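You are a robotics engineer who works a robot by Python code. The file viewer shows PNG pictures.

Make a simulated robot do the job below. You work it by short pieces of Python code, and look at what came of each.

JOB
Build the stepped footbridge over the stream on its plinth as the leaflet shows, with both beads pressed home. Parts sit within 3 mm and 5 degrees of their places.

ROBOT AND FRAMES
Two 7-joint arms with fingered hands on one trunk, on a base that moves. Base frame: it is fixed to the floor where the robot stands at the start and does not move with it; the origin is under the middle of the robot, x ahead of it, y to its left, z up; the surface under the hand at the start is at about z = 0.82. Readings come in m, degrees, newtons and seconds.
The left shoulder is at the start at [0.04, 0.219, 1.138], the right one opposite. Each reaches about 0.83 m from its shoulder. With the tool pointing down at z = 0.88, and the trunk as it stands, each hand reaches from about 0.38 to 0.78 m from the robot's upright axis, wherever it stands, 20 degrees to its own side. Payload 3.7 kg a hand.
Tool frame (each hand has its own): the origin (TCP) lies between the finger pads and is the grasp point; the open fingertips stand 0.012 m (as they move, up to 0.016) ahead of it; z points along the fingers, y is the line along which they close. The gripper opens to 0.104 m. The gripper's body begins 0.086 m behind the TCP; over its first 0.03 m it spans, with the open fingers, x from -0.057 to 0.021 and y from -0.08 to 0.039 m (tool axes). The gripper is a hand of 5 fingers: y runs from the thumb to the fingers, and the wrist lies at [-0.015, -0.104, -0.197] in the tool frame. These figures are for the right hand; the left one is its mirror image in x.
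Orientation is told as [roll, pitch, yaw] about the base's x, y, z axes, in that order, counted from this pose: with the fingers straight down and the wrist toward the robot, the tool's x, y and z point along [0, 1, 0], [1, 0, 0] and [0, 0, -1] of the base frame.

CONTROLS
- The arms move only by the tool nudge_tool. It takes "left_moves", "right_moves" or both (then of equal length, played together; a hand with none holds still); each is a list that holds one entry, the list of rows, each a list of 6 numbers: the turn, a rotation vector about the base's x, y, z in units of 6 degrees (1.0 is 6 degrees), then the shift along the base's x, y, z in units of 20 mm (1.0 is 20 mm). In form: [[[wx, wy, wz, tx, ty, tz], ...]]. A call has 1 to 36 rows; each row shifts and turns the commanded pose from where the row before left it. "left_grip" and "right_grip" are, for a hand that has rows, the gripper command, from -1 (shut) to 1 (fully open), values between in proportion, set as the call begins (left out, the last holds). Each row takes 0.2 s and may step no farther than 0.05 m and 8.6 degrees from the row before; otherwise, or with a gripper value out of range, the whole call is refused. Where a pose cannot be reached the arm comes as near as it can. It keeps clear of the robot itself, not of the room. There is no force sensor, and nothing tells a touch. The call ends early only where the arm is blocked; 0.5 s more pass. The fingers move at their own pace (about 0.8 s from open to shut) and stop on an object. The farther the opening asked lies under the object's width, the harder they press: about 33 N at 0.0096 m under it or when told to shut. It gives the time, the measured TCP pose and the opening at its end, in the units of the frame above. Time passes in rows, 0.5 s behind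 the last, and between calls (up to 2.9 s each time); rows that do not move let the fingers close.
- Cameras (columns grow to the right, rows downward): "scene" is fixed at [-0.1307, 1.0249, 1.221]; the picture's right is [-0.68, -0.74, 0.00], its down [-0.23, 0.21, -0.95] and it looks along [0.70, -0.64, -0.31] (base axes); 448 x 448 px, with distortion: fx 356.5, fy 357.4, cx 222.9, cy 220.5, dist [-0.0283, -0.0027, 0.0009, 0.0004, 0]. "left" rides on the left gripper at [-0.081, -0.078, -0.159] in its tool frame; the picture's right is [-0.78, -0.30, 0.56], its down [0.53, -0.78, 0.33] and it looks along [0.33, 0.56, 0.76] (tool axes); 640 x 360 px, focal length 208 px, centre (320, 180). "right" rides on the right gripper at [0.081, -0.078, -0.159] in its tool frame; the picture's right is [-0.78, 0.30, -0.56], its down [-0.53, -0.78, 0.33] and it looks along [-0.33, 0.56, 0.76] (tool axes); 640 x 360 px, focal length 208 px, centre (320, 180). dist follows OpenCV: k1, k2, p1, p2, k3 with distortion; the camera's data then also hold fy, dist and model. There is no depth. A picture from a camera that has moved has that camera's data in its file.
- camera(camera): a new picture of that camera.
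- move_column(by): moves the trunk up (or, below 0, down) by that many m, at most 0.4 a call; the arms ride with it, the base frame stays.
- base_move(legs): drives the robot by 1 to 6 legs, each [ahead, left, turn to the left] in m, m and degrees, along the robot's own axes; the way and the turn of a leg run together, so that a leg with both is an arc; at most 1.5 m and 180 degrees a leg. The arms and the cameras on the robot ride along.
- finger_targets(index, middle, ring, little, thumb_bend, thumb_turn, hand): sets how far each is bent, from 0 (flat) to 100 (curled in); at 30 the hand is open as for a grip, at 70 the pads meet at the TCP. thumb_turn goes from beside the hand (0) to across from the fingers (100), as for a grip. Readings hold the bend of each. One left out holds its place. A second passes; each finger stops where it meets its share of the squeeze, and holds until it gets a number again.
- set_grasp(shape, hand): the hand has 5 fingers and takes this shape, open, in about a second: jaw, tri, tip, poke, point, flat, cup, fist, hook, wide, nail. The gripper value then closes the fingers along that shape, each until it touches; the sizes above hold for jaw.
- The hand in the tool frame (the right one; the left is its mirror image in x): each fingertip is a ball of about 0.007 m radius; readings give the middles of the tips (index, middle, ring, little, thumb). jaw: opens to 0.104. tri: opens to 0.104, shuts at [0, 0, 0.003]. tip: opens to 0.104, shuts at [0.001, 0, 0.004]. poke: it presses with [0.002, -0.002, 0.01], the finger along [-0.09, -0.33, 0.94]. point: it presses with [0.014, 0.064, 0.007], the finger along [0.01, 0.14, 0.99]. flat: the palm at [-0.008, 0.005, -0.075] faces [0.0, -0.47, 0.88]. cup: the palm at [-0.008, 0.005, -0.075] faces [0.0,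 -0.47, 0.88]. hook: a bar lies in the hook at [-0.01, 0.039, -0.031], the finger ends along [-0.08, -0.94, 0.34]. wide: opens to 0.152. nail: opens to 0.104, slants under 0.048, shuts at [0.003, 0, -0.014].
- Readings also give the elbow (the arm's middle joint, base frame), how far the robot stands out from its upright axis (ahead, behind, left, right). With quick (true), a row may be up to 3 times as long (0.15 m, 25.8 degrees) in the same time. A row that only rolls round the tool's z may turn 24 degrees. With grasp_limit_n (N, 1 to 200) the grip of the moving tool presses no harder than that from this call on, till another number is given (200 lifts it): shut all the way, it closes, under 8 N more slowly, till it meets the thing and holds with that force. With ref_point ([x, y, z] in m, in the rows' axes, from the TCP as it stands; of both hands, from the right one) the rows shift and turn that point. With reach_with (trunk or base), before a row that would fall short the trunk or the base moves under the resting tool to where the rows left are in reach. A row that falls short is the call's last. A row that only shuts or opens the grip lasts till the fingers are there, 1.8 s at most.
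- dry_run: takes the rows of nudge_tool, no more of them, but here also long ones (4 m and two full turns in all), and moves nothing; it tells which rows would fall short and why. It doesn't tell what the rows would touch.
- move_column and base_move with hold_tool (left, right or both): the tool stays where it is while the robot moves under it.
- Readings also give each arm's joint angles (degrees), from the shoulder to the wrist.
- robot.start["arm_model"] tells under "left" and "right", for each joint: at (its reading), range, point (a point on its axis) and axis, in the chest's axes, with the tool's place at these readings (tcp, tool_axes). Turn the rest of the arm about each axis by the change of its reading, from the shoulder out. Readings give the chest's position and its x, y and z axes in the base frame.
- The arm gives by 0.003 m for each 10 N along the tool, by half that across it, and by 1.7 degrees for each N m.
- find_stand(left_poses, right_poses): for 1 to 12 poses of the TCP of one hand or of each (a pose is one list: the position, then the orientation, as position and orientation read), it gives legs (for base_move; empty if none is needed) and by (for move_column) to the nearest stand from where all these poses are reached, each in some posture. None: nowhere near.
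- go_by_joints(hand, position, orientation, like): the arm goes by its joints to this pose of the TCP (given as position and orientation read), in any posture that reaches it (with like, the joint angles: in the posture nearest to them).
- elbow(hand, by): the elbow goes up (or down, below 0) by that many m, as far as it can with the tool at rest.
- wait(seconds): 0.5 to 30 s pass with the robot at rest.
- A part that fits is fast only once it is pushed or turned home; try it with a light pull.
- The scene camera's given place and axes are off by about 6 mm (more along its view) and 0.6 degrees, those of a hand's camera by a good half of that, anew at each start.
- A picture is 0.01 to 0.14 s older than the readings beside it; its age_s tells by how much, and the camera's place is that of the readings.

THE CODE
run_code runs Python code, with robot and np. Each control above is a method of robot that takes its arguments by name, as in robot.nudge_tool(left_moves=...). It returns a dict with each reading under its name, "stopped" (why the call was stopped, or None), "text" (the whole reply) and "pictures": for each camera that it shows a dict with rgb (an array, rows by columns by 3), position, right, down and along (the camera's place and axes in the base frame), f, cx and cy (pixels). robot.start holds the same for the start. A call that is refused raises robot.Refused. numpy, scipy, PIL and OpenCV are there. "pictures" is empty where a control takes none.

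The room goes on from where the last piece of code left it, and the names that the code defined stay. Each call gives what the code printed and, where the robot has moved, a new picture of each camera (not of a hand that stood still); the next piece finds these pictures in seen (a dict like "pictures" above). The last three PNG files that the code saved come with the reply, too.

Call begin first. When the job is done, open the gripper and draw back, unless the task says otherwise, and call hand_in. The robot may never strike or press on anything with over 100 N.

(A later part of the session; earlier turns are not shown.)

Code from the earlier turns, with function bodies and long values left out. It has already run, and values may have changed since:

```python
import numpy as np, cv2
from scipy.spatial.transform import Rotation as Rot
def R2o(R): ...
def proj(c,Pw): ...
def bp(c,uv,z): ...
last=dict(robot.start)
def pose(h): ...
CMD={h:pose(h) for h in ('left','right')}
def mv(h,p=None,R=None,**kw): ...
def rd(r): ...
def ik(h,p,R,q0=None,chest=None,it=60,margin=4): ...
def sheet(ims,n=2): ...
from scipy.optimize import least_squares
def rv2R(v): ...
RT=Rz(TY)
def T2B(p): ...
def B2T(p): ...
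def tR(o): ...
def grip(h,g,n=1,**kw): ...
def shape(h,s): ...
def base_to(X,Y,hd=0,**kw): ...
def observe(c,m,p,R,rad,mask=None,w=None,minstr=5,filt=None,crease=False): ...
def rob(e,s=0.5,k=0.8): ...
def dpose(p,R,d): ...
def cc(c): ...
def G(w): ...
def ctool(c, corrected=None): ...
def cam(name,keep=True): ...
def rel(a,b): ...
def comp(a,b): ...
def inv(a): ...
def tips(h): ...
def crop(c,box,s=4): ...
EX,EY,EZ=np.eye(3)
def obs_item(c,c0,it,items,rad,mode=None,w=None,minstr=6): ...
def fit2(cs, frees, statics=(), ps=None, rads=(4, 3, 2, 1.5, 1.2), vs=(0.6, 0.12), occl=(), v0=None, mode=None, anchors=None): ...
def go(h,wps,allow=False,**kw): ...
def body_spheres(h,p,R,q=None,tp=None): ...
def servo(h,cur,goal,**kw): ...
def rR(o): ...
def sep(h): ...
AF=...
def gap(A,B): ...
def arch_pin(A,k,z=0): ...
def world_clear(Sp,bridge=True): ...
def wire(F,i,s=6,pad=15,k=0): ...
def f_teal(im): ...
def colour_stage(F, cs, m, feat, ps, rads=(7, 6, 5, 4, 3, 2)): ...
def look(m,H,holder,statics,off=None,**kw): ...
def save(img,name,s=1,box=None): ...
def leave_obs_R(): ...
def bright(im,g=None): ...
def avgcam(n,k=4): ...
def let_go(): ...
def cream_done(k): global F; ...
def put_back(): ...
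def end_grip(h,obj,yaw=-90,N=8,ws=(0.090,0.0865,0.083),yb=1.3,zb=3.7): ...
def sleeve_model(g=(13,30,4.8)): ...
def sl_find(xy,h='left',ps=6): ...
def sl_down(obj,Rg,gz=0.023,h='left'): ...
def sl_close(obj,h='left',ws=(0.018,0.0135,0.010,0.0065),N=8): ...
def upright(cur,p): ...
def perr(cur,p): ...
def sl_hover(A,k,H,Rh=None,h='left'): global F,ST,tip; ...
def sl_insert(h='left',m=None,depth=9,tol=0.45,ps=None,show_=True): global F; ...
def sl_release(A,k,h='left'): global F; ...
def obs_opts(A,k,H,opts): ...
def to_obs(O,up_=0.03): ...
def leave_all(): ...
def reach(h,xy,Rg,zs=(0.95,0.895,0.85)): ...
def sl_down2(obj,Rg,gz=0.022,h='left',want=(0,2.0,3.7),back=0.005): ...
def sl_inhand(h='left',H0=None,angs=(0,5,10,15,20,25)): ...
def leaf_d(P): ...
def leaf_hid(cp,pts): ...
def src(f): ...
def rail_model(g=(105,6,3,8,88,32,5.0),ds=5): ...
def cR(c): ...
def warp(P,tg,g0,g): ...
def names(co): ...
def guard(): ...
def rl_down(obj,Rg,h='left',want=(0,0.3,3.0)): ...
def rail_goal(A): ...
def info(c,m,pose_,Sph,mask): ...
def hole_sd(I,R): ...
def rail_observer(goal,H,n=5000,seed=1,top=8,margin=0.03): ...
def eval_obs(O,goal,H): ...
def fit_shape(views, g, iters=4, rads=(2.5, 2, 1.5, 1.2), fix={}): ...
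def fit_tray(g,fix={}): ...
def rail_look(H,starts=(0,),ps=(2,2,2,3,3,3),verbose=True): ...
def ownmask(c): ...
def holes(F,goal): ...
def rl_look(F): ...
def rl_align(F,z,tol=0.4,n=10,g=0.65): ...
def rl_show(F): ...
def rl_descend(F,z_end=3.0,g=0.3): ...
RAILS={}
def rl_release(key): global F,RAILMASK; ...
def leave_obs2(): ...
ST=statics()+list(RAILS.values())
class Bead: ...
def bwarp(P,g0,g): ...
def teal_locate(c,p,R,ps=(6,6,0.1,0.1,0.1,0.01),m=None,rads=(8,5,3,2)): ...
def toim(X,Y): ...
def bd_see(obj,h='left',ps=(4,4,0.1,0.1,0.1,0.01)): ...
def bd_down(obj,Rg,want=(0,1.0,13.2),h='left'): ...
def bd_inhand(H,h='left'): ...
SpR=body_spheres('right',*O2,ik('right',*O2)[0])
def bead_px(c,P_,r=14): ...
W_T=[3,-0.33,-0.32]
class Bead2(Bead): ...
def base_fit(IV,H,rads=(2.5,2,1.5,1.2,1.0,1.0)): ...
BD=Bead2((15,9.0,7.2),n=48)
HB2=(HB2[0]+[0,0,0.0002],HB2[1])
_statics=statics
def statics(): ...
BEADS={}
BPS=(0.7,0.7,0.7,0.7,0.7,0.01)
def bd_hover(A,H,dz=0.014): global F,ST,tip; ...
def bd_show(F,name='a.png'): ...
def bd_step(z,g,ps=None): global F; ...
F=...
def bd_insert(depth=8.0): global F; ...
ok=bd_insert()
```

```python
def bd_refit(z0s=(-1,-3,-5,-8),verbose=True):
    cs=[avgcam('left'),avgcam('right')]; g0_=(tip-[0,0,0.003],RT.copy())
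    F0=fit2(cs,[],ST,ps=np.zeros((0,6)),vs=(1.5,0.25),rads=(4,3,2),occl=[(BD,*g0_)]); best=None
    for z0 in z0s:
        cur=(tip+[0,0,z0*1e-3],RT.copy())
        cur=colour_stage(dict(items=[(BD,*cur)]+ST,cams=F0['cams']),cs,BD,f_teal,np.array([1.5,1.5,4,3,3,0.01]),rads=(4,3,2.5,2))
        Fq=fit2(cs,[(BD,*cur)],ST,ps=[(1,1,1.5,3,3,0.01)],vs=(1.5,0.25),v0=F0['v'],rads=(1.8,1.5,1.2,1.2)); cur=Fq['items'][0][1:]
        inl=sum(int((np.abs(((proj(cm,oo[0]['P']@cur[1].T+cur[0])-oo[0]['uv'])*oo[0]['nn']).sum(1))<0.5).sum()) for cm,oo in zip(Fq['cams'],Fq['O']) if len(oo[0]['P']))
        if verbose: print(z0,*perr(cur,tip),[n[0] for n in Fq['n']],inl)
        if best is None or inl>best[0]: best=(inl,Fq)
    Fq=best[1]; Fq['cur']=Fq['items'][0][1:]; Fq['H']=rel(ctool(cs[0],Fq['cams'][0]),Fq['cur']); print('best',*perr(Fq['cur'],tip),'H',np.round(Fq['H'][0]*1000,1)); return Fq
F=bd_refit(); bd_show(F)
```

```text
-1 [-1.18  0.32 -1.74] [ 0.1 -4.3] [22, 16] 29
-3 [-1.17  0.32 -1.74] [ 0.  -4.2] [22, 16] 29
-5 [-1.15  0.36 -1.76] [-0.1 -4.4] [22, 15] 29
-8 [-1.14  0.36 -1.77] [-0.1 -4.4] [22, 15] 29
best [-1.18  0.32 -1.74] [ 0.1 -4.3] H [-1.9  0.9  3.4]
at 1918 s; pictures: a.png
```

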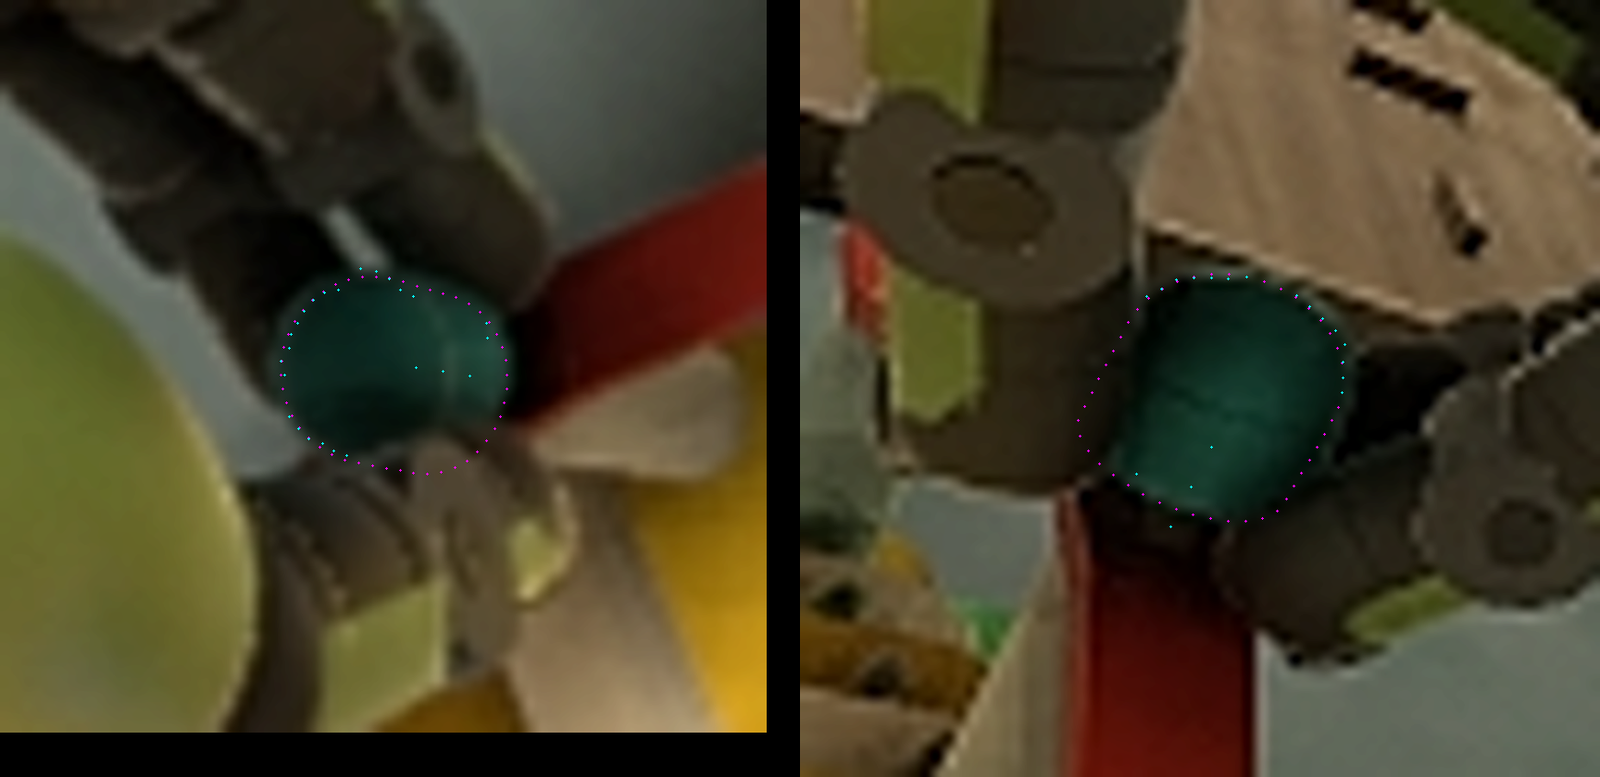

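```python
grip('left',G(0.013),n=3); print(sep('left'),tips('left'))
F=bd_refit(z0s=(-1,-3),verbose=False); bd_show(F,'a.png')
mv('left',CMD['left'][0]+[0,0,0.004],step=0.0015,quiet=True)
F=bd_refit(z0s=(-1,-3),verbose=False); bd_show(F,'b.png'); print(sep('left'),tips('left'))
```

```text
27.8 [[-8.6, 12.9, 4.5], [9.5, 13.3, 4.3], [0.4, -14.7, 2.6]]
best [ 4.7   3.14 -0.97] [-2.7  0.6] H [1.  6.8 0.1]
best [-1.83  3.05 -1.7 ] [-2.1  4.5] H [0.5 0.2 4.6]
27.8 [[-8.6, 12.9, 4.5], [9.5, 13.3, 4.3], [0.4, -14.7, 2.6]]
at 1921 s; pictures: scene, left, a.png, b.png
```

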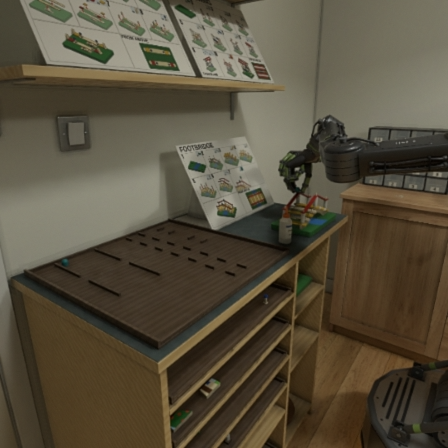

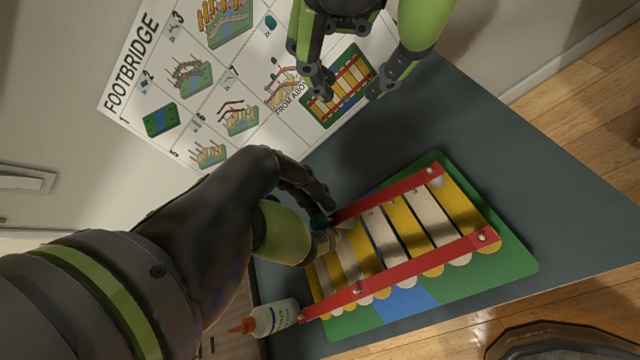

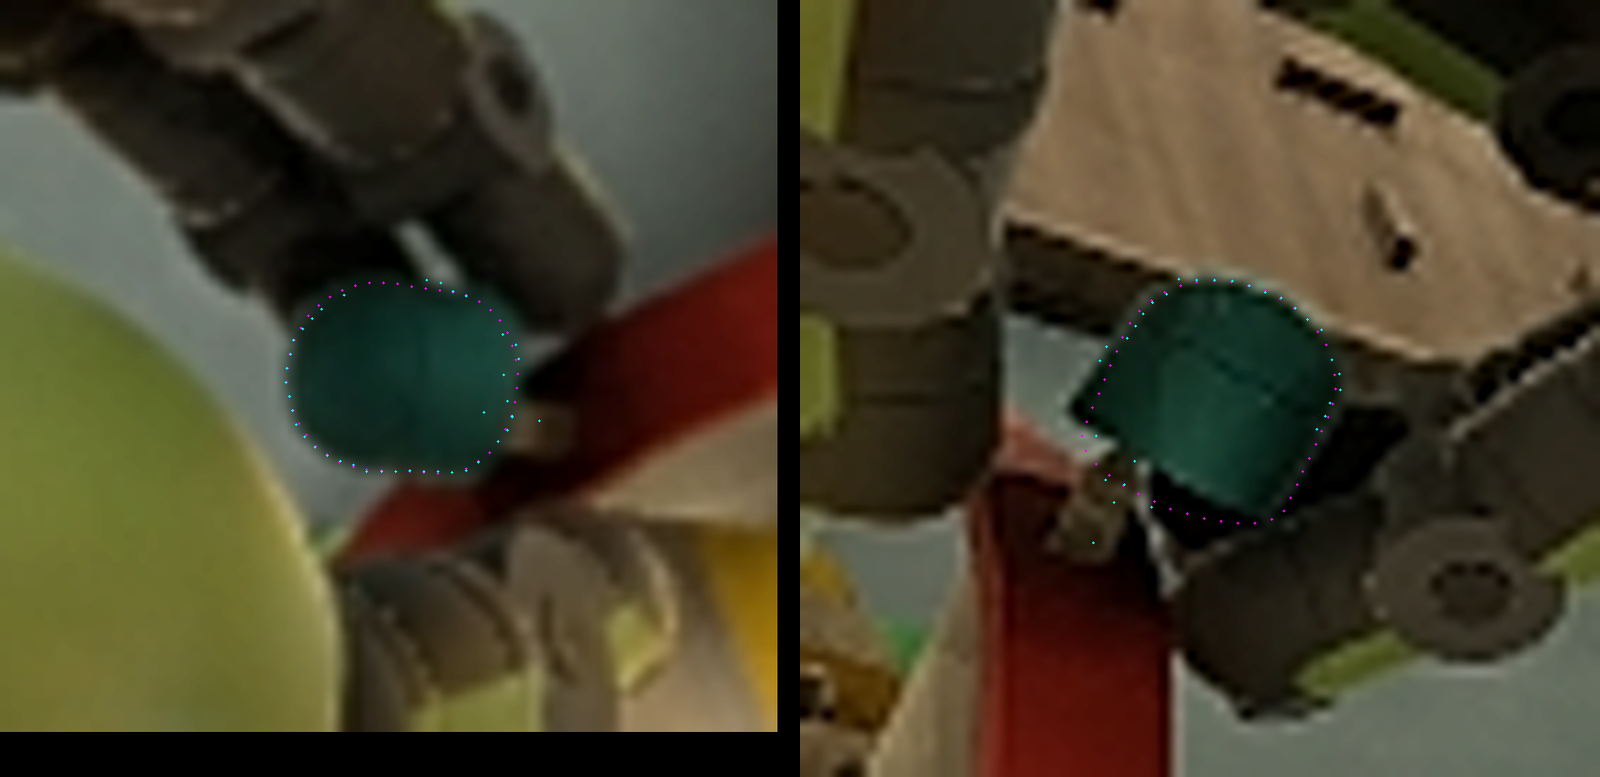

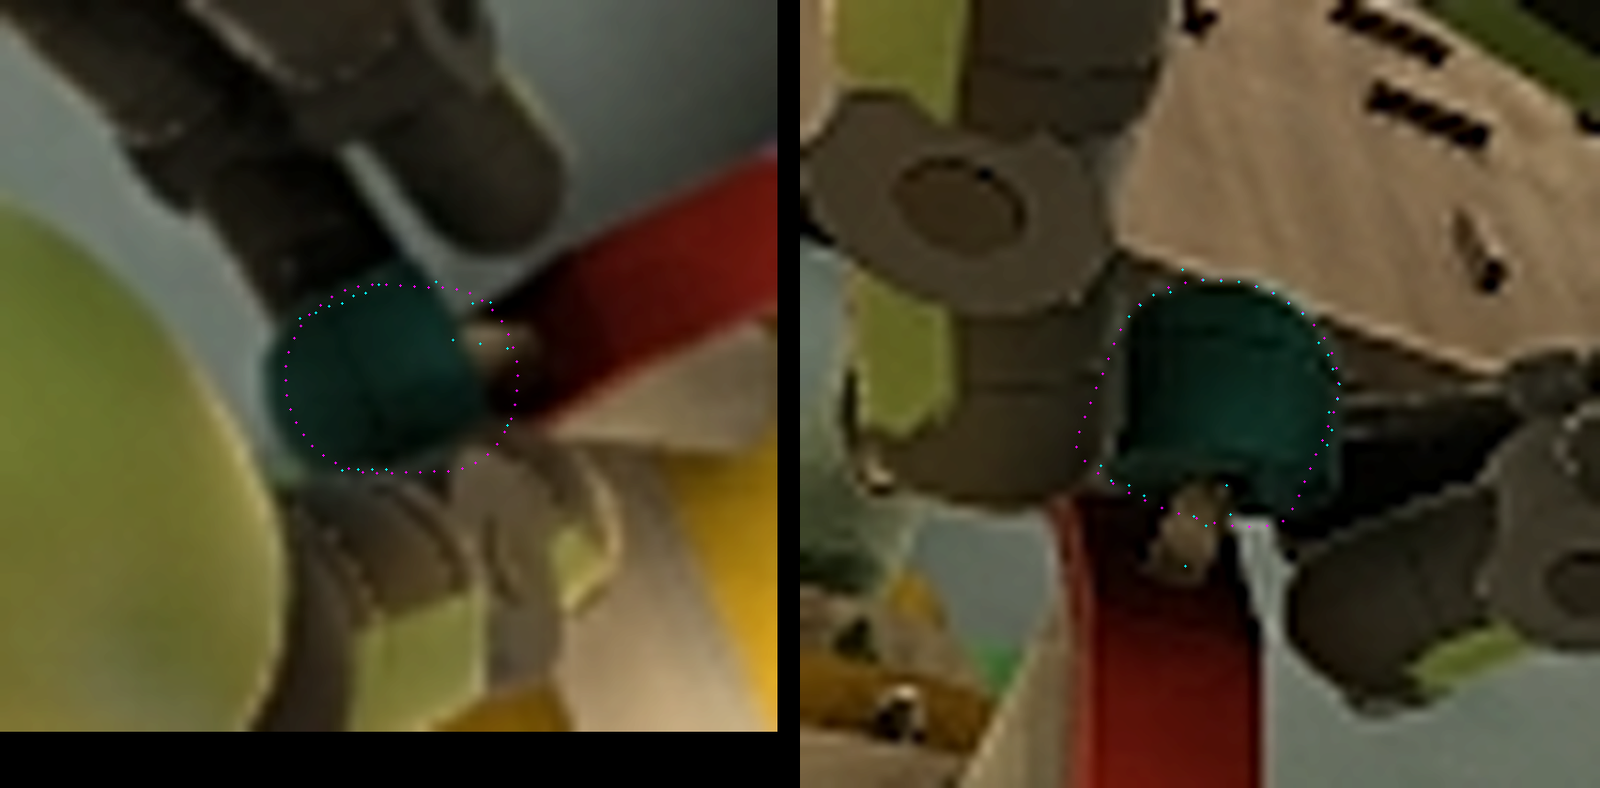

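```python
def bd_any(p_guess,tilts=(0,25,45,65),naz=8,cs=None):
    cs=cs or [avgcam('left'),avgcam('right')]
    F0=fit2(cs,[],ST,ps=np.zeros((0,6)),vs=(1.5,0.25),rads=(4,3,2),occl=[(BD,p_guess-[0,0,0.007],RT)]); out=[]
    # centre from the teal blobs
    rays=[]
    for cm in F0['cams']:
        ft=f_teal(cm['rgb'].astype(np.float32)); u,v=proj(cm,p_guess); yy,xx=np.mgrid[:360,:640]; m=(ft>50)&((xx-u)**2+(yy-v)**2<20**2)
        n_,lab=cv2.connectedComponents(m.astype(np.uint8)); k=np.argmax(np.bincount(lab[lab>0])); rays.append(np.array([xx[lab==k].mean(),yy[lab==k].mean()]))
    ctr=least_squares(lambda P:np.concatenate([proj(cm,P)-r for cm,r in zip(F0['cams'],rays)]),p_guess).x; print('centre rel tip',np.round(RT.T@(ctr-tip)*1000,1))
    for t in tilts:
        for az in (np.arange(naz)*360/naz if t else [0]):
            R=RT@rv2R(np.radians(t)*np.array([-np.sin(np.radians(az)),np.cos(np.radians(az)),0])); p=ctr-R@[0,0,0.0075]; its=(BD,p,R); d=np.zeros(6)
            for rad in (3,2,1.5,1.2):
                c2,R2=dpose(ctr,R,d); O=[obs_item(cm,c0,(BD,c2-R2@[0,0,0.0075],R2),[],rad) for cm,c0 in zip(F0['cams'],cs)]
                def rs(d):
                    c2,R2=dpose(ctr,R,d); return np.concatenate([rob(((proj(cm,(o['P']-[0,0,0.0075])@R2.T+c2)-o['uv'])*o['nn']).sum(1)) for cm,o in zip(F0['cams'],O) if len(o['P'])]+[d/[1.5,1.5,1.5,15,15,15]])
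                s_=least_squares(rs,d); d=s_.x
            c2,R2=dpose(ctr,R,d); out.append((int((np.abs(s_.fun[:-6])<0.55).sum()),c2,R2,O))
    out.sort(key=lambda a:-a[0]); T_=ctool(cs[0],F0['cams'][0])
    for n_,c2,R2,O in out[:4]: print(n_,'ctr',np.round(RT.T@(c2-tip)*1000,1),'axis T',np.round(RT.T@R2[:,2],2),'ctr tool',np.round(T_[1].T@(c2-T_[0])*1000,1),'axis tool',np.round(T_[1].T@R2[:,2],2))
    n_,c2,R2,O=out[0]; cur=(c2-R2@[0,0,0.0075],R2); print('pin tip in tool',np.round(T_[1].T@(tip-T_[0])*1000,1))
    return dict(cams=F0['cams'],cs=cs,items=[(BD,*cur)],O=[[o] for o in O],cur=cur,H=rel(T_,cur))
F=bd_any(tip+[0,0,0.006]); bd_show(F); print(np.round(np.array(last['left_fingertips'])*1000,1).tolist())
```

```text
centre rel tip [-0.2  2.6  6.8]
44 ctr [-0.8  7.1  4.7] axis T [-0.32 -0.1   0.94] ctr tool [ 5.   0.8 -1.5] axis tool [-0.02 -0.39 -0.92]
43 ctr [-0.7  7.2  4.6] axis T [-0.31 -0.08  0.95] ctr tool [ 5.1  0.8 -1.5] axis tool [-0.   -0.38 -0.93]
43 ctr [-1.2  5.9  5.1] axis T [-0.09  0.79  0.6 ] ctr tool [ 3.8  0.4 -2. ] axis tool [ 0.84 -0.13 -0.53]
43 ctr [-1.3  5.7  5.5] axis T [0.01 0.92 0.38] ctr tool [ 3.6  0.2 -2.4] axis tool [ 0.95 -0.01 -0.31]
pin tip in tool [-2.5  1.9  2.5]
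[[-8.6, 12.9, 4.5], [9.5, 13.3, 4.3], [25.3, -7.0, -56.4], [36.1, -9.0, -61.8], [0.4, -14.7, 2.6]]
at 1921 s; pictures: a.png
```

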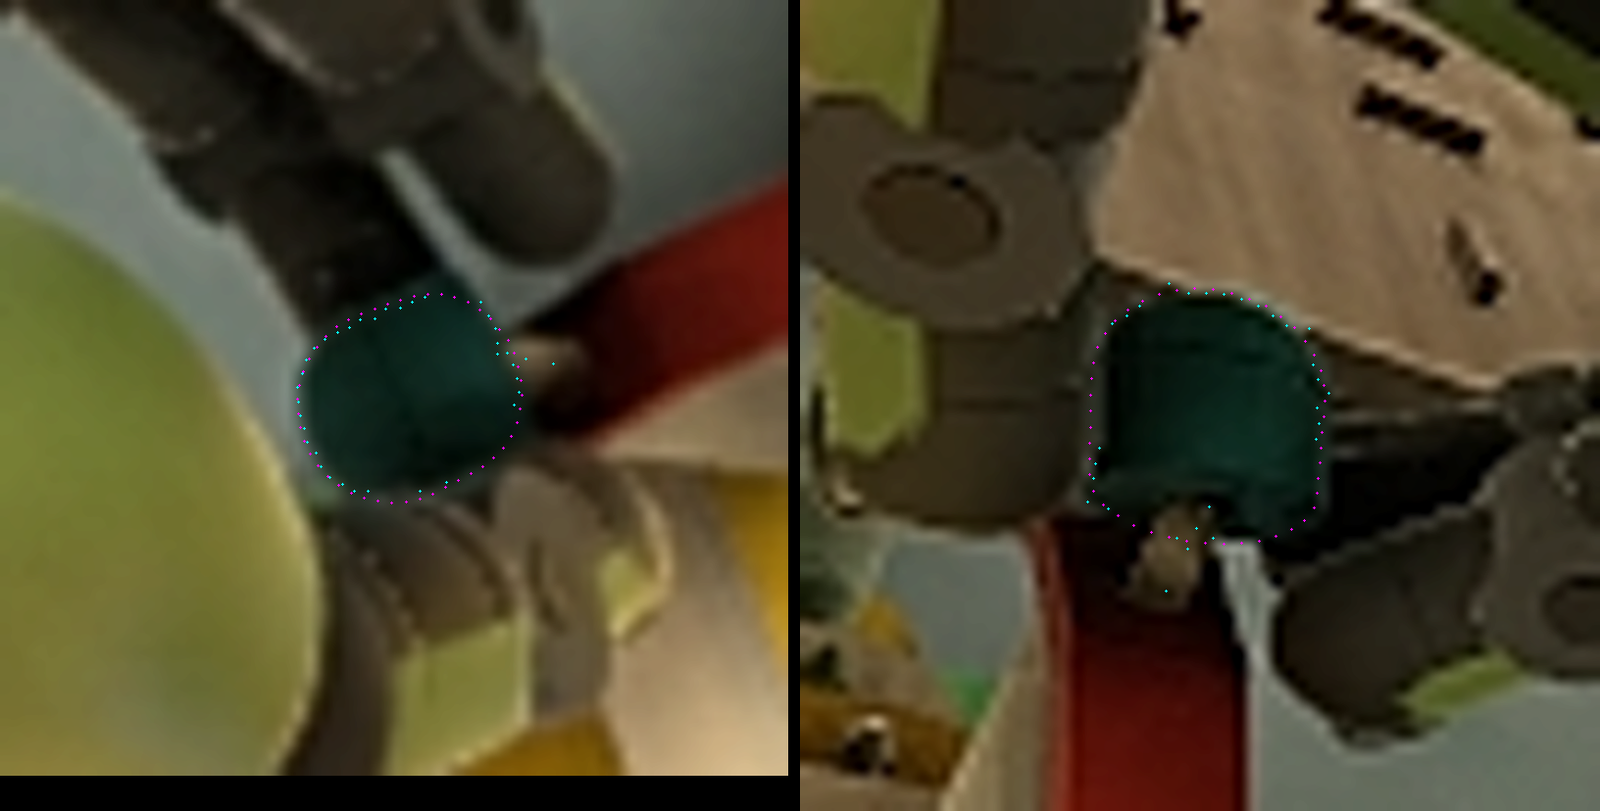

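```python
grip('left',G(0.0075),n=4,grasp_limit_n=5); print(sep('left'),tips('left'))
F=bd_any(tip+[0,0,0.006]+RT[:,1]*0.004); bd_show(F)
```

```text
16.299999999999997 [[-7.8, 8.6, 2.8], [9.4, 10.2, 2.5], [-0.1, -6.9, 1.9]]
centre rel tip [ 4.2 -0.7 13.9]
31 ctr [ 3.8  2.8 11.3] axis T [-0.43 -0.34  0.84] ctr tool [ 1.3  5.  -8.4] axis tool [-0.27 -0.49 -0.83]
30 ctr [ 2.7 -2.  13.4] axis T [-0.09 -0.94  0.34] ctr tool [ -3.3   3.7 -10.8] axis tool [-0.91 -0.12 -0.4 ]
29 ctr [ 3.9  1.4 11.8] axis T [-0.58  0.38  0.72] ctr tool [-0.1  4.9 -9. ] axis tool [ 0.44 -0.63 -0.64]
29 ctr [ 3.7  1.1 11.9] axis T [-0.57  0.48  0.66] ctr tool [-0.4  4.8 -9.1] axis tool [ 0.53 -0.62 -0.58]
pin tip in tool [-2.4  1.9  2.8]
at 1922 s; pictures: scene, left, a.png
```

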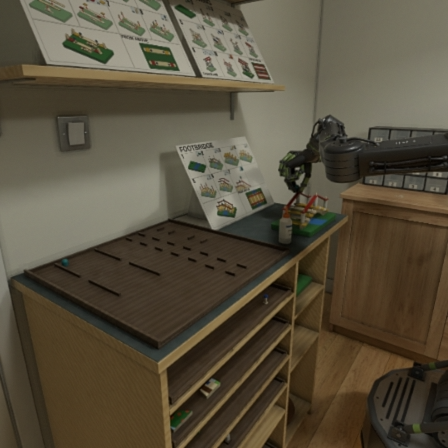

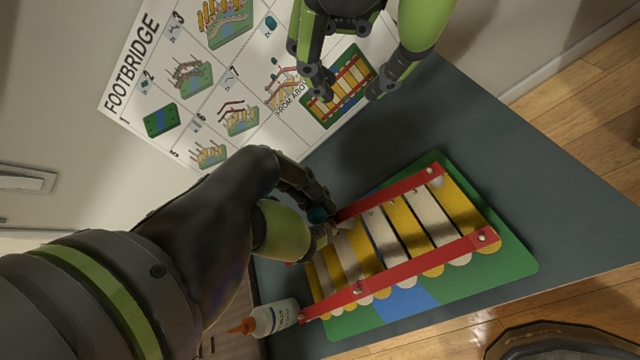

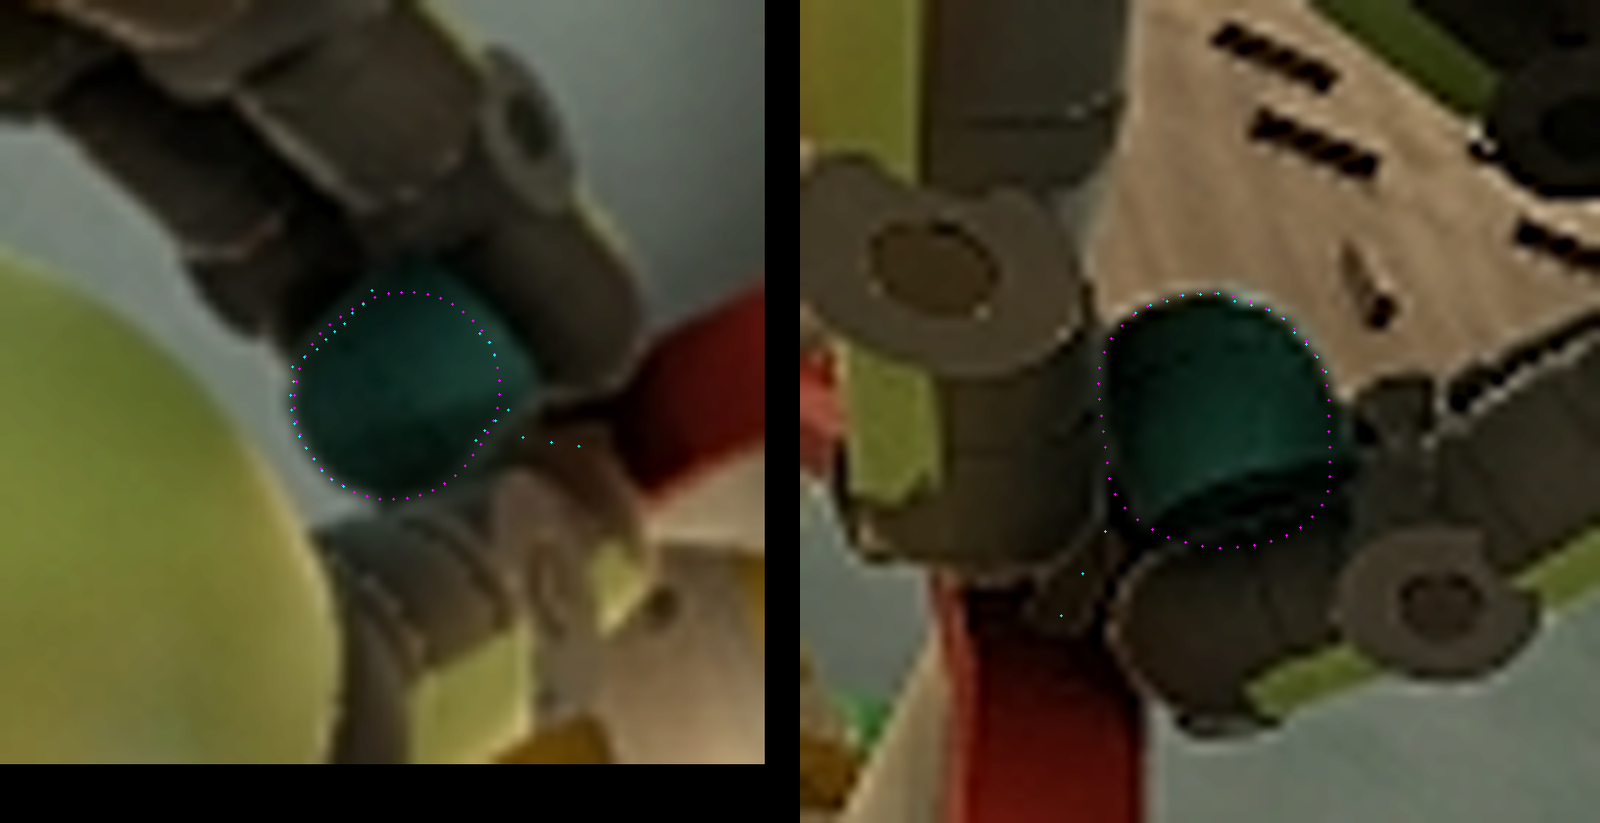

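```python
def glide(h,pts,vmax=0.010,acc=0.0015,R_end=None):
    # smooth polyline move with ramped speed; orientation slerped
    p0_,R0_=CMD[h]; P=np.array([p0_]+list(pts))
    for _ in range(3):
        if len(P)>2: P=np.array([P[0]]+[q for a,b in zip(P[:-1],P[1:]) for q in (0.75*a+0.25*b,0.25*a+0.75*b)]+[P[-1]])
    L=np.r_[0,np.cumsum(np.linalg.norm(np.diff(P,axis=0),axis=1))]; s_=0; v=0; ss=[]
    while s_<L[-1]-1e-6:
        v=min(vmax,v+acc,max(acc,np.sqrt(2*acc*(L[-1]-s_))-acc/2)); s_=min(L[-1],s_+v); ss.append(s_)
    rv=np.zeros(3) if R_end is None else Rot.from_matrix(R_end@R0_.T).as_rotvec()
    wps=[(np.array([np.interp(t,L,P[:,i]) for i in range(3)]),rv2R(rv*t/L[-1])@R0_) for t in ss]; print(len(wps),'rows')
    return go(h,wps,step=0.05,quiet=True)
def peek(name='a.png',P_=None):
    c=cam('left'); a=bright(crop(c,(285,185,355,245),10),2.0); save(a,name); return a
print(np.round(B2T(CMD['left'][0]),4))
glide('left',[CMD['left'][0]+[0,0,0.022]],vmax=0.003,acc=0.0007)
peek(); cr=avgcam('right'); save(bright(crop(cr,bead_px(cr,pose('left')[0]+[0,0,0.008],30),12),2),'b.png'); print(tips('left'))
```

```text
[ 0.5677 -0.0869  0.9404]
11 rows
[[-8.3, 9.5, 3.3], [9.4, 10.2, 2.5], [0.6, -10.3, 3.7]]
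at 1925 s; pictures: scene, left, a.png, b.png
```

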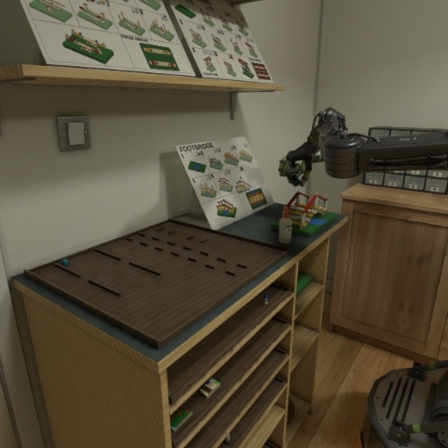

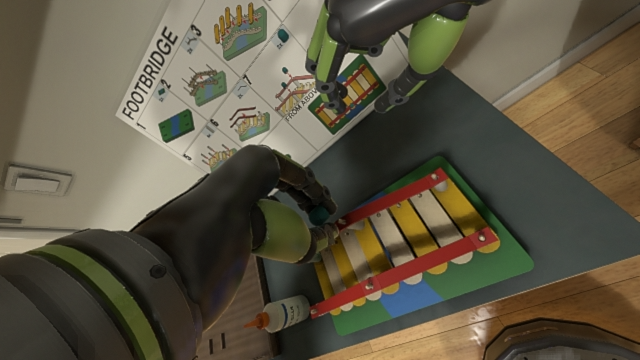

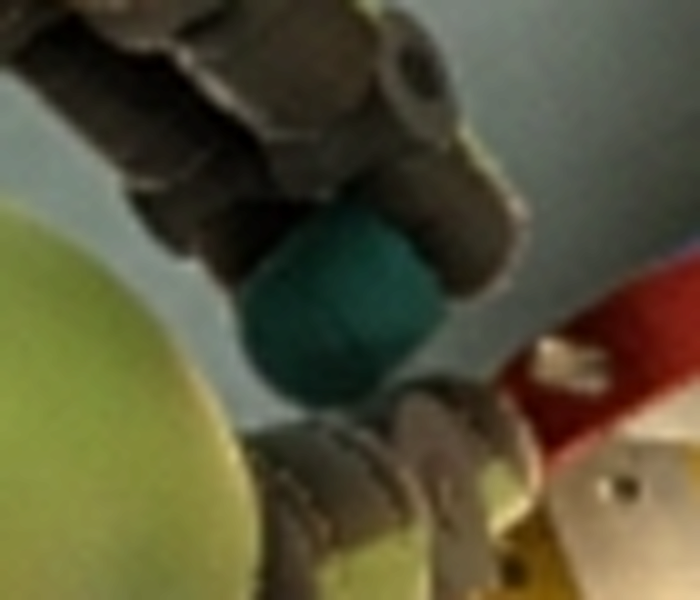

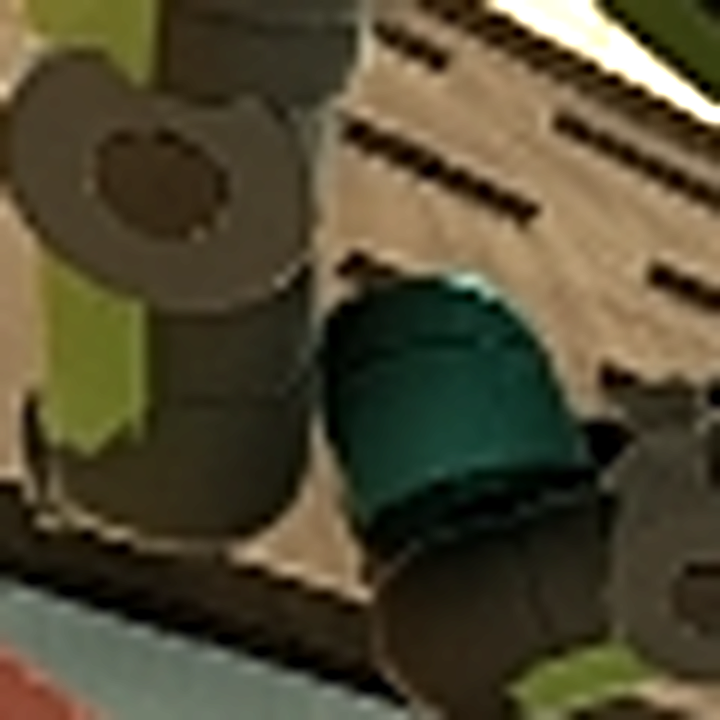

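```python
Rk=CMD['left'][1]
pts=[T2B([0.635,-0.05,0.962]),T2B([0.645,0.06,0.92]),T2B([0.635,0.16,0.88]),T2B([0.62,0.245,0.858])]
for p_ in pts:
    q,e=ik('left',p_,Rk); print(np.round(q),round(e,4),{k:round(float(v),3) for k,v in world_clear(body_spheres('left',p_,Rk,q)).items() if v<0.05},round(gap(body_spheres('left',p_,Rk,q),SpR),3))
r=go('left',[(p_,Rk) for p_ in pts],step=0.03,dry=True); assert 'every row' in r['text']
glide('left',pts,vmax=0.011,acc=0.001); peek(); print(tips('left'),np.round(B2T(pose('left')[0]),4))
```

```text
[ 83.  17. -72.  70.  50. -84.  48.] 0.0002 {'bridge': 0.016} 0.078
[ 78.  30. -71.  73.  51. -76.  40.] 0.0 {'bridge': 0.018} 0.137
[ 73.  42. -71.  74.  55. -67.  32.] 0.0 {'table': 0.047, 'tray': 0.006} 0.217
[ 69.  51. -70.  72.  60. -60.  22.] 0.0 {'table': 0.025, 'tray': -0.018} 0.297
14 every row is in reach
left fingertips at the last pose, as now bent (base frame): [[0.568, 0.359, 0.853], [0.565, 0.376, 0.855], [0.55, 0.384, 0.917], [0.548, 0.394, 0.924], [0.547, 0.363, 0.855]]
45 rows
[[-8.3, 9.5, 3.3], [9.4, 10.2, 2.5], [0.6, -10.3, 3.7]] [0.6215 0.2446 0.8573]
at 1935 s; pictures: scene, left, a.png
```

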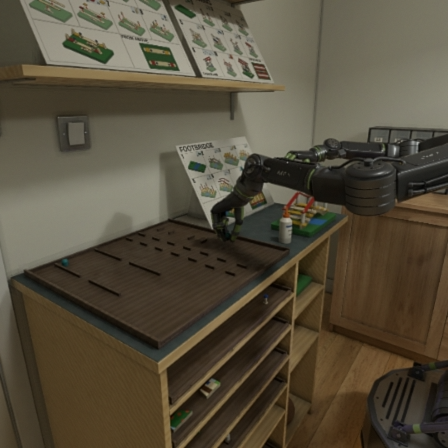

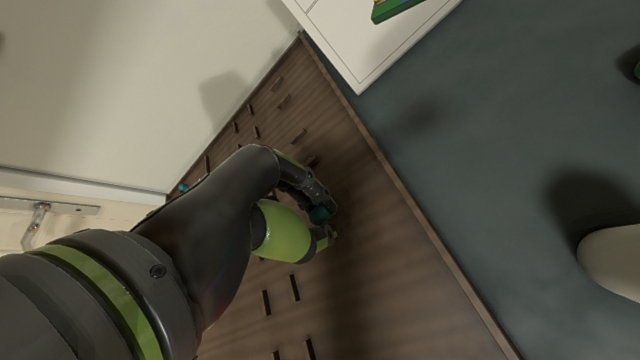

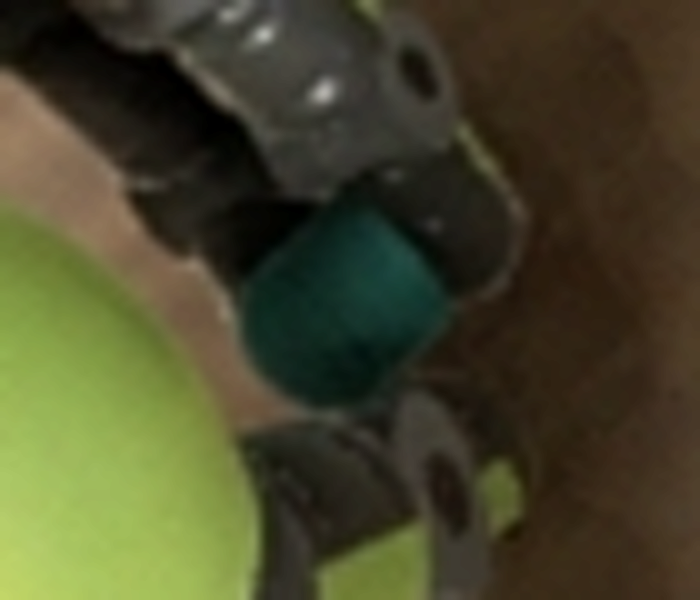

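```python
def tiltR(g_tool,Rref):
    g_=np.array(g_tool,float); g_/=np.linalg.norm(g_); d=Rref@g_; v=np.cross(d,-EZ); return rv2R(v/np.linalg.norm(v)*np.arcsin(np.linalg.norm(v)))@Rref
Rt=tiltR([-0.33,0.18,0.926],tR([0,0,0])); pt=T2B([0.62,0.26,0.8435]); q,e=ik('left',pt,Rt); print(np.round(q),e,np.round(R2o(RT.T@Rt),1),{k:round(float(v),3) for k,v in world_clear(body_spheres('left',pt,Rt,q)).items() if v<0.06})
r=go('left',[(pt,Rt)],step=0.01,ang=2,dry=True); assert 'every row' in r['text']
go('left',[(pt+[0,0,0.006],Rt)],step=0.004,ang=1.2); mv('left',pt,step=0.002)
a=peek(); print({k:v for k,v in last.items() if 'left' in k and ('bend' in k or 'finger' in k)})
```

```text
[ 72.  44. -75.  66.  50. -69.  21.] 0.00018082790004271068 [19.6 10.4  1.8] {'table': 0.007, 'tray': -0.036, 'bottle': 0.034}
9 every row is in reach
left fingertips at the last pose, as now bent (base frame): [[0.565, 0.375, 0.836], [0.563, 0.391, 0.841], [0.559, 0.385, 0.905], [0.557, 0.393, 0.915], [0.545, 0.378, 0.842]]
left t=1938.1 [0.5545 0.3793 0.849 ] [19.6 10.4 13.4] err mm [-0.6 -0.1 -0.5] deg [-0.  0.  0.] w 0.0075
left t=1939.2 [0.5563 0.3787 0.8429] [19.5 10.3 13.4] err mm [ 1.2 -0.7 -0.6] deg [-0.1 -0.1  0. ] w 0.0075
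{'left_bend': [69.0, 68.0, 96.0, 97.0, 68.0, 100.0], 'left_fingertips': [[-0.0083, 0.0095, 0.0033], [0.0094, 0.0102, 0.0025], [0.0253, -0.0073, -0.0571], [0.0363, -0.0084, -0.063], [0.0006, -0.0103, 0.0037]]}
at 1939 s; pictures: scene, left, a.png
```

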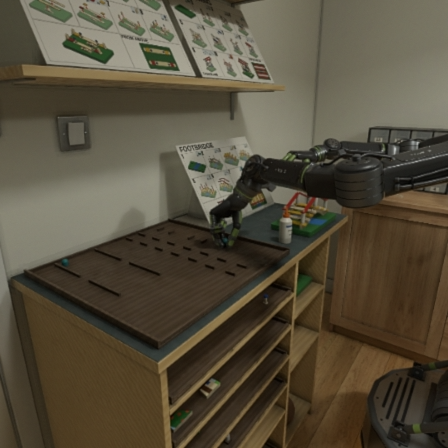

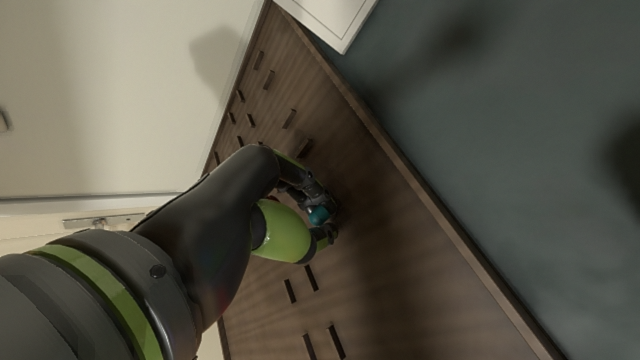

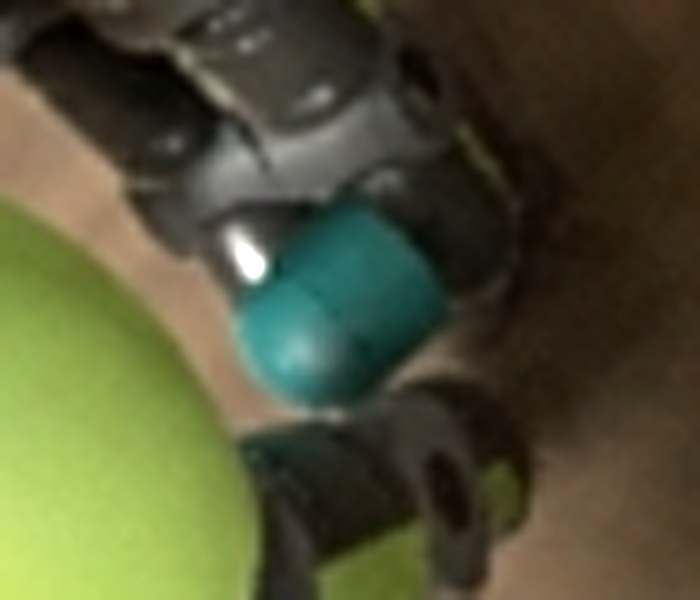

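```python
mv('left',CMD['left'][0]+[0,0,0.0015],step=0.001,quiet=True)
ims=[]
for b_ in (66,63):
    rd(robot.finger_targets(hand='left',index=b_)); ims.append(peek()); print(tips('left'))
save(sheet(ims),'a.png')
```

```text
[[-6.8, 11.8, 4.4], [9.4, 10.2, 2.5], [0.6, -10.3, 3.7]]
[[-5.2, 16.0, 3.6], [9.4, 10.2, 2.5], [0.6, -10.3, 3.7]]
at 1942 s; pictures: scene, left, a.png
```

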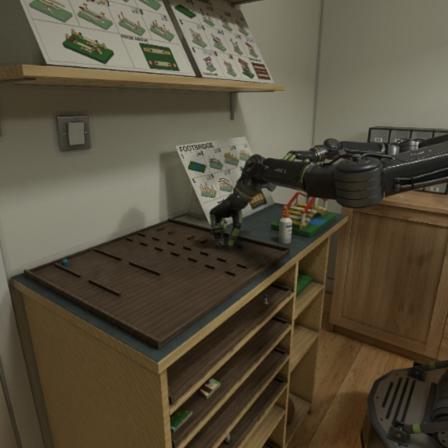

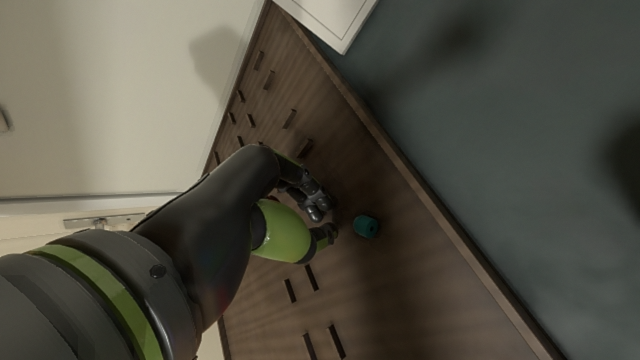

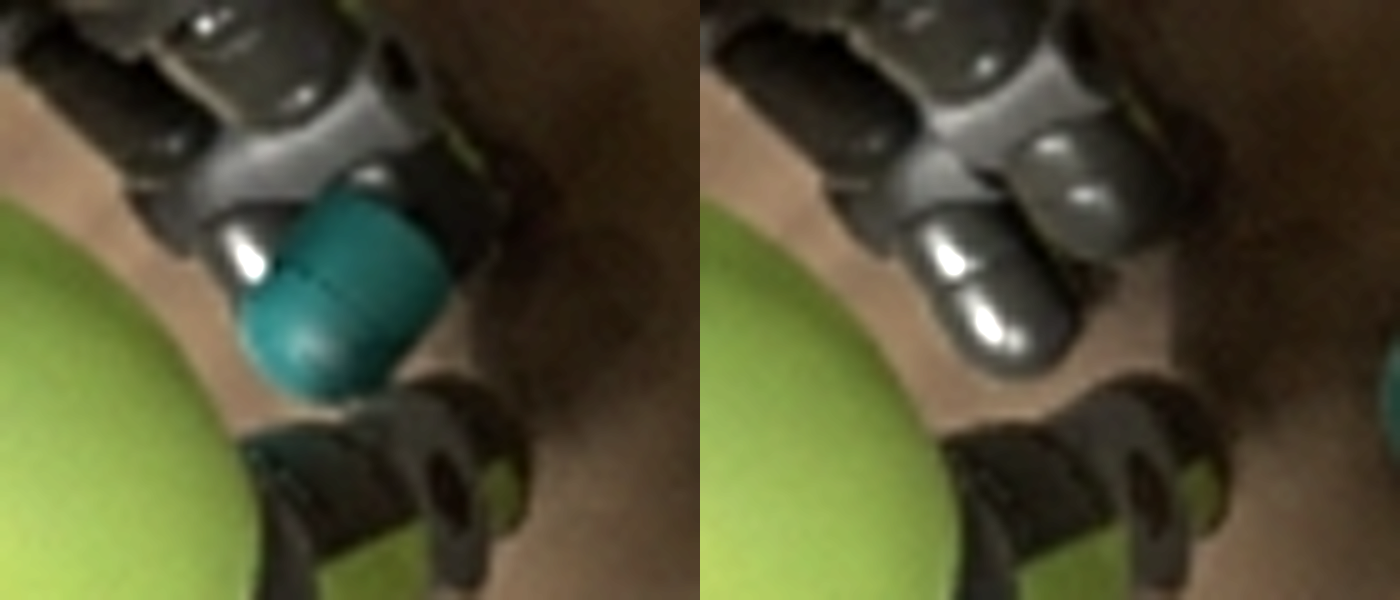

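```python
c1=avgcam('left'); save(bright(crop(c1,(340,200,395,250),14),2),'b.png')
Pb=bp(cc(c1),np.array([367,226]),0.833); print(B2T(Pb))
go('left',[(CMD['left'][0]+[0,0,0.03],CMD['left'][1]),(T2B([0.63,0.27,0.88]),tR([0,0,0]))],step=0.015,ang=4)
grip('left',G(0.026),n=2,grasp_limit_n=200); shape('left','jaw'); shape('left','tri'); grip('left',G(0.026),n=3,grasp_limit_n=200); print(tips('left'))
def lying_R(az): # axis (base->dome) horizontal at azimuth az in the table frame
    a=np.array([np.cos(np.radians(az)),np.sin(np.radians(az)),0]); return RT@np.c_[EZ,np.cross(a,EZ),a]
def fit_lying(c,Pc,azs=range(0,360,30),zc=0.833):
    out=[]; cm=cc(c)
    for az in azs:
        x=np.array([*B2T(Pc)[:2]*1000,az],float); x0=x.copy()
        def ps_(x): R=lying_R(x[2]); return T2B([x[0]*1e-3,x[1]*1e-3,zc])-R[:,2]*0.0075,R
        for rad in (4,3,2,1.5,1.2):
            o=observe(cm,BD,*ps_(x),rad,ownmask(c),W_T,minstr=6,crease='sil')
            s_=least_squares(lambda x:np.r_[rob(((proj(cm,o['P']@ps_(x)[1].T+ps_(x)[0])-o['uv'])*o['nn']).sum(1)),(x-x0)/[5,5,40]],x); x=s_.x
        out.append((int((np.abs(s_.fun[:-3])<0.45).sum()),x,o,ps_(x)))
    out.sort(key=lambda a:-a[0])
    for n_,x,o,_ in out[:3]: print(n_,len(o['P']),np.round(x,1))
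    return out[0][3],out[0][1],out[0][2]
c=avgcam('left'); obj,xb,o=fit_lying(c,Pb)
save(bright(wire(dict(cams=[cc(c)],items=[(BD,*obj)],O=[[o]]),0,s=14,pad=14),1.8),'a.png')
```

```text
[0.5967 0.2264 0.833 ]
left t=1944.3 [0.5632 0.392  0.8784] [-0.3  0.2 11.7] err mm [ 0.4  0.8 -1.6] deg [-0.3  0.1  0.1] w 0.0116
[[-8.3, 20.0, 4.5], [8.2, 20.6, 4.1], [0.1, -20.9, 3.4]]
24 45 [597.3 226.2  41.5]
24 41 [597.3 226.2  41.5]
24 41 [597.3 226.2  41.6]
at 1950 s; pictures: scene, left, b.png, a.png
```

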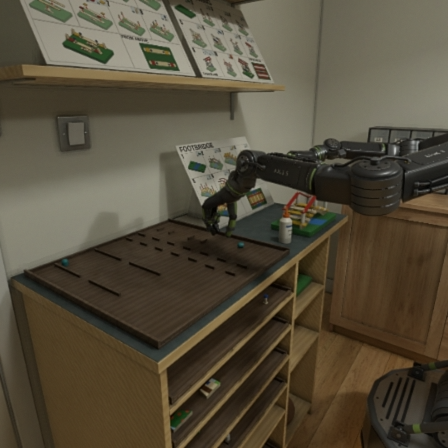

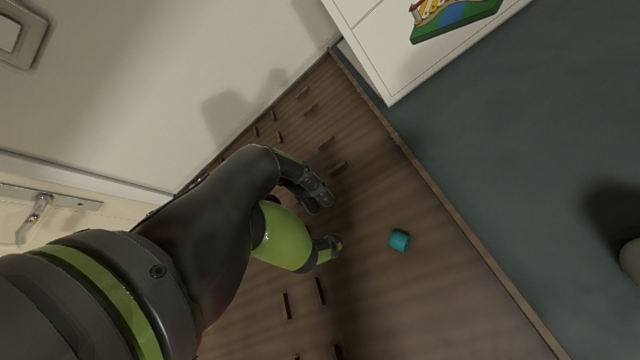

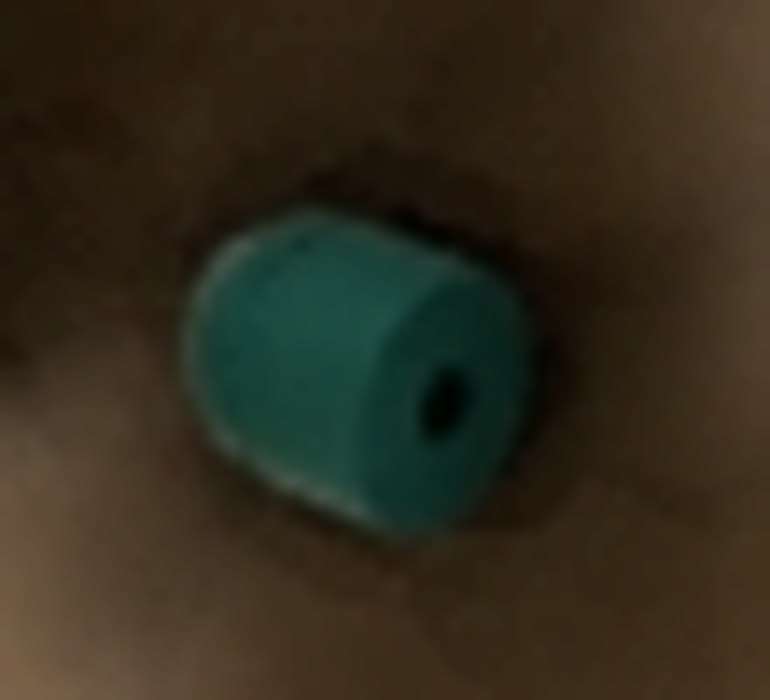

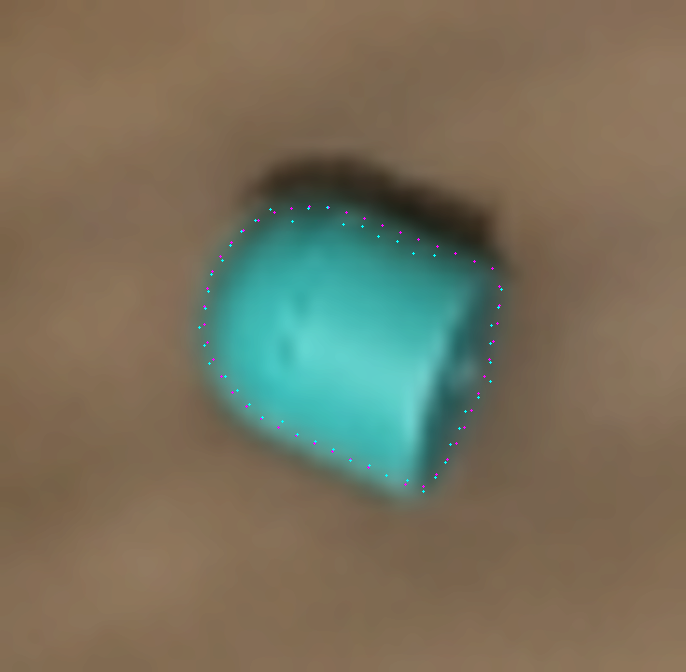

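```python
mv('right',CMD['right'][0]+[0,0,0.04],quiet=True); leave_obs_R()
go('left',[(T2B([0.62,0.24,0.96]),tR([0,0,0])),(T2B([0.56,0.12,1.03]),tR([0,0,0]))],step=0.025)
base_to(0.03,0.10,0)
shape('left','tip'); grip('left',G(0.026),n=3,grasp_limit_n=200); print(np.round(np.array(last['left_fingertips'])*1000,1).tolist())
def leanR(yaw,lean): return tR([0,0,yaw])@rv2R(np.radians([0,-lean,0]))   # lean>0: tool +x side down
for yaw,lean,xy in ((-48.5,30,[0.597,0.226]),(-48.5,35,[0.597,0.226]),(-48.5,-40,[0.62,0.26]),(-30,-40,[0.62,0.27]),(-60,-45,[0.62,0.26]),(-90,-45,[0.62,0.26]),(0,-45,[0.64,0.29])):
    R_=leanR(yaw,lean); p_=T2B([*xy,0.835])-R_@[0,0,0.004]; q,e=ik('left',p_,R_); Sp=body_spheres('left',p_,R_,q); i_=np.argmin(Sp[45:-40,2]-Sp[45:-40,3])+45
    far=np.linalg.norm(Sp[:,:3]-p_,axis=1)>0.04
    print(yaw,lean,'x down?',round(R_[2,0],2),np.round(q),round(e,4),'low',round((Sp[far,2]-Sp[far,3]).min()-0.8255,3),{k:round(float(v),3) for k,v in world_clear(Sp).items() if v<0.05 and k not in('table','tray')})
```

```text
right t=1954.2 [ 0.5518 -0.2426  1.0818] [-0.4 -0.1 31.3] err mm [-1.1  0.4  1.8] deg [-0.3 -0.3  0.1] w 0.026
left t=1957.5 [0.5249 0.23   1.0297] [-0.2  0.2 11.7] err mm [ 0.5 -0.2 -0.3] deg [-0.2  0.2  0.1] w 0.0238
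base (array([0.0341, 0.0964]), -0.29999999999999893) t 1959.8 [0.622, 0.357, 0.528, 0.546]
[[-0.2, 19.5, 3.6], [8.1, -4.2, -47.5], [25.8, -6.8, -55.1], [36.4, -7.6, -61.1], [-0.3, -20.7, 3.4]]
-48.5 30 x down? -0.5 [ 62.  30. -59.  55. 105. -70. -28.] 0.0 low 0.026 {}
-48.5 35 x down? -0.57 [ 63.  28. -58.  47. 108. -74. -31.] 0.0 low 0.021 {}
-48.5 -40 x down? 0.64 [ 66.  41. -85. 102.  21. -57.  17.] 0.0 low 0.023 {}
-30 -40 x down? 0.64 [ 69.  34. -89.  98.  19. -74.  33.] 0.0001 low 0.023 {'bottle': 0.026}
-60 -45 x down? 0.71 [ 64.  45. -85. 103.  19. -46.   8.] 0.0002 low 0.021 {}
-90 -45 x down? 0.71 [ 73.  52. -95.  94.  82. -17. -64.] 0.0003 low 0.021 {}
0 -45 x down? 0.71 [ 74.  18. -93.  74.  23. -92.  48.] 0.0 low 0.021 {'bottle': -0.025}
at 1963 s; pictures: scene, right, left
```

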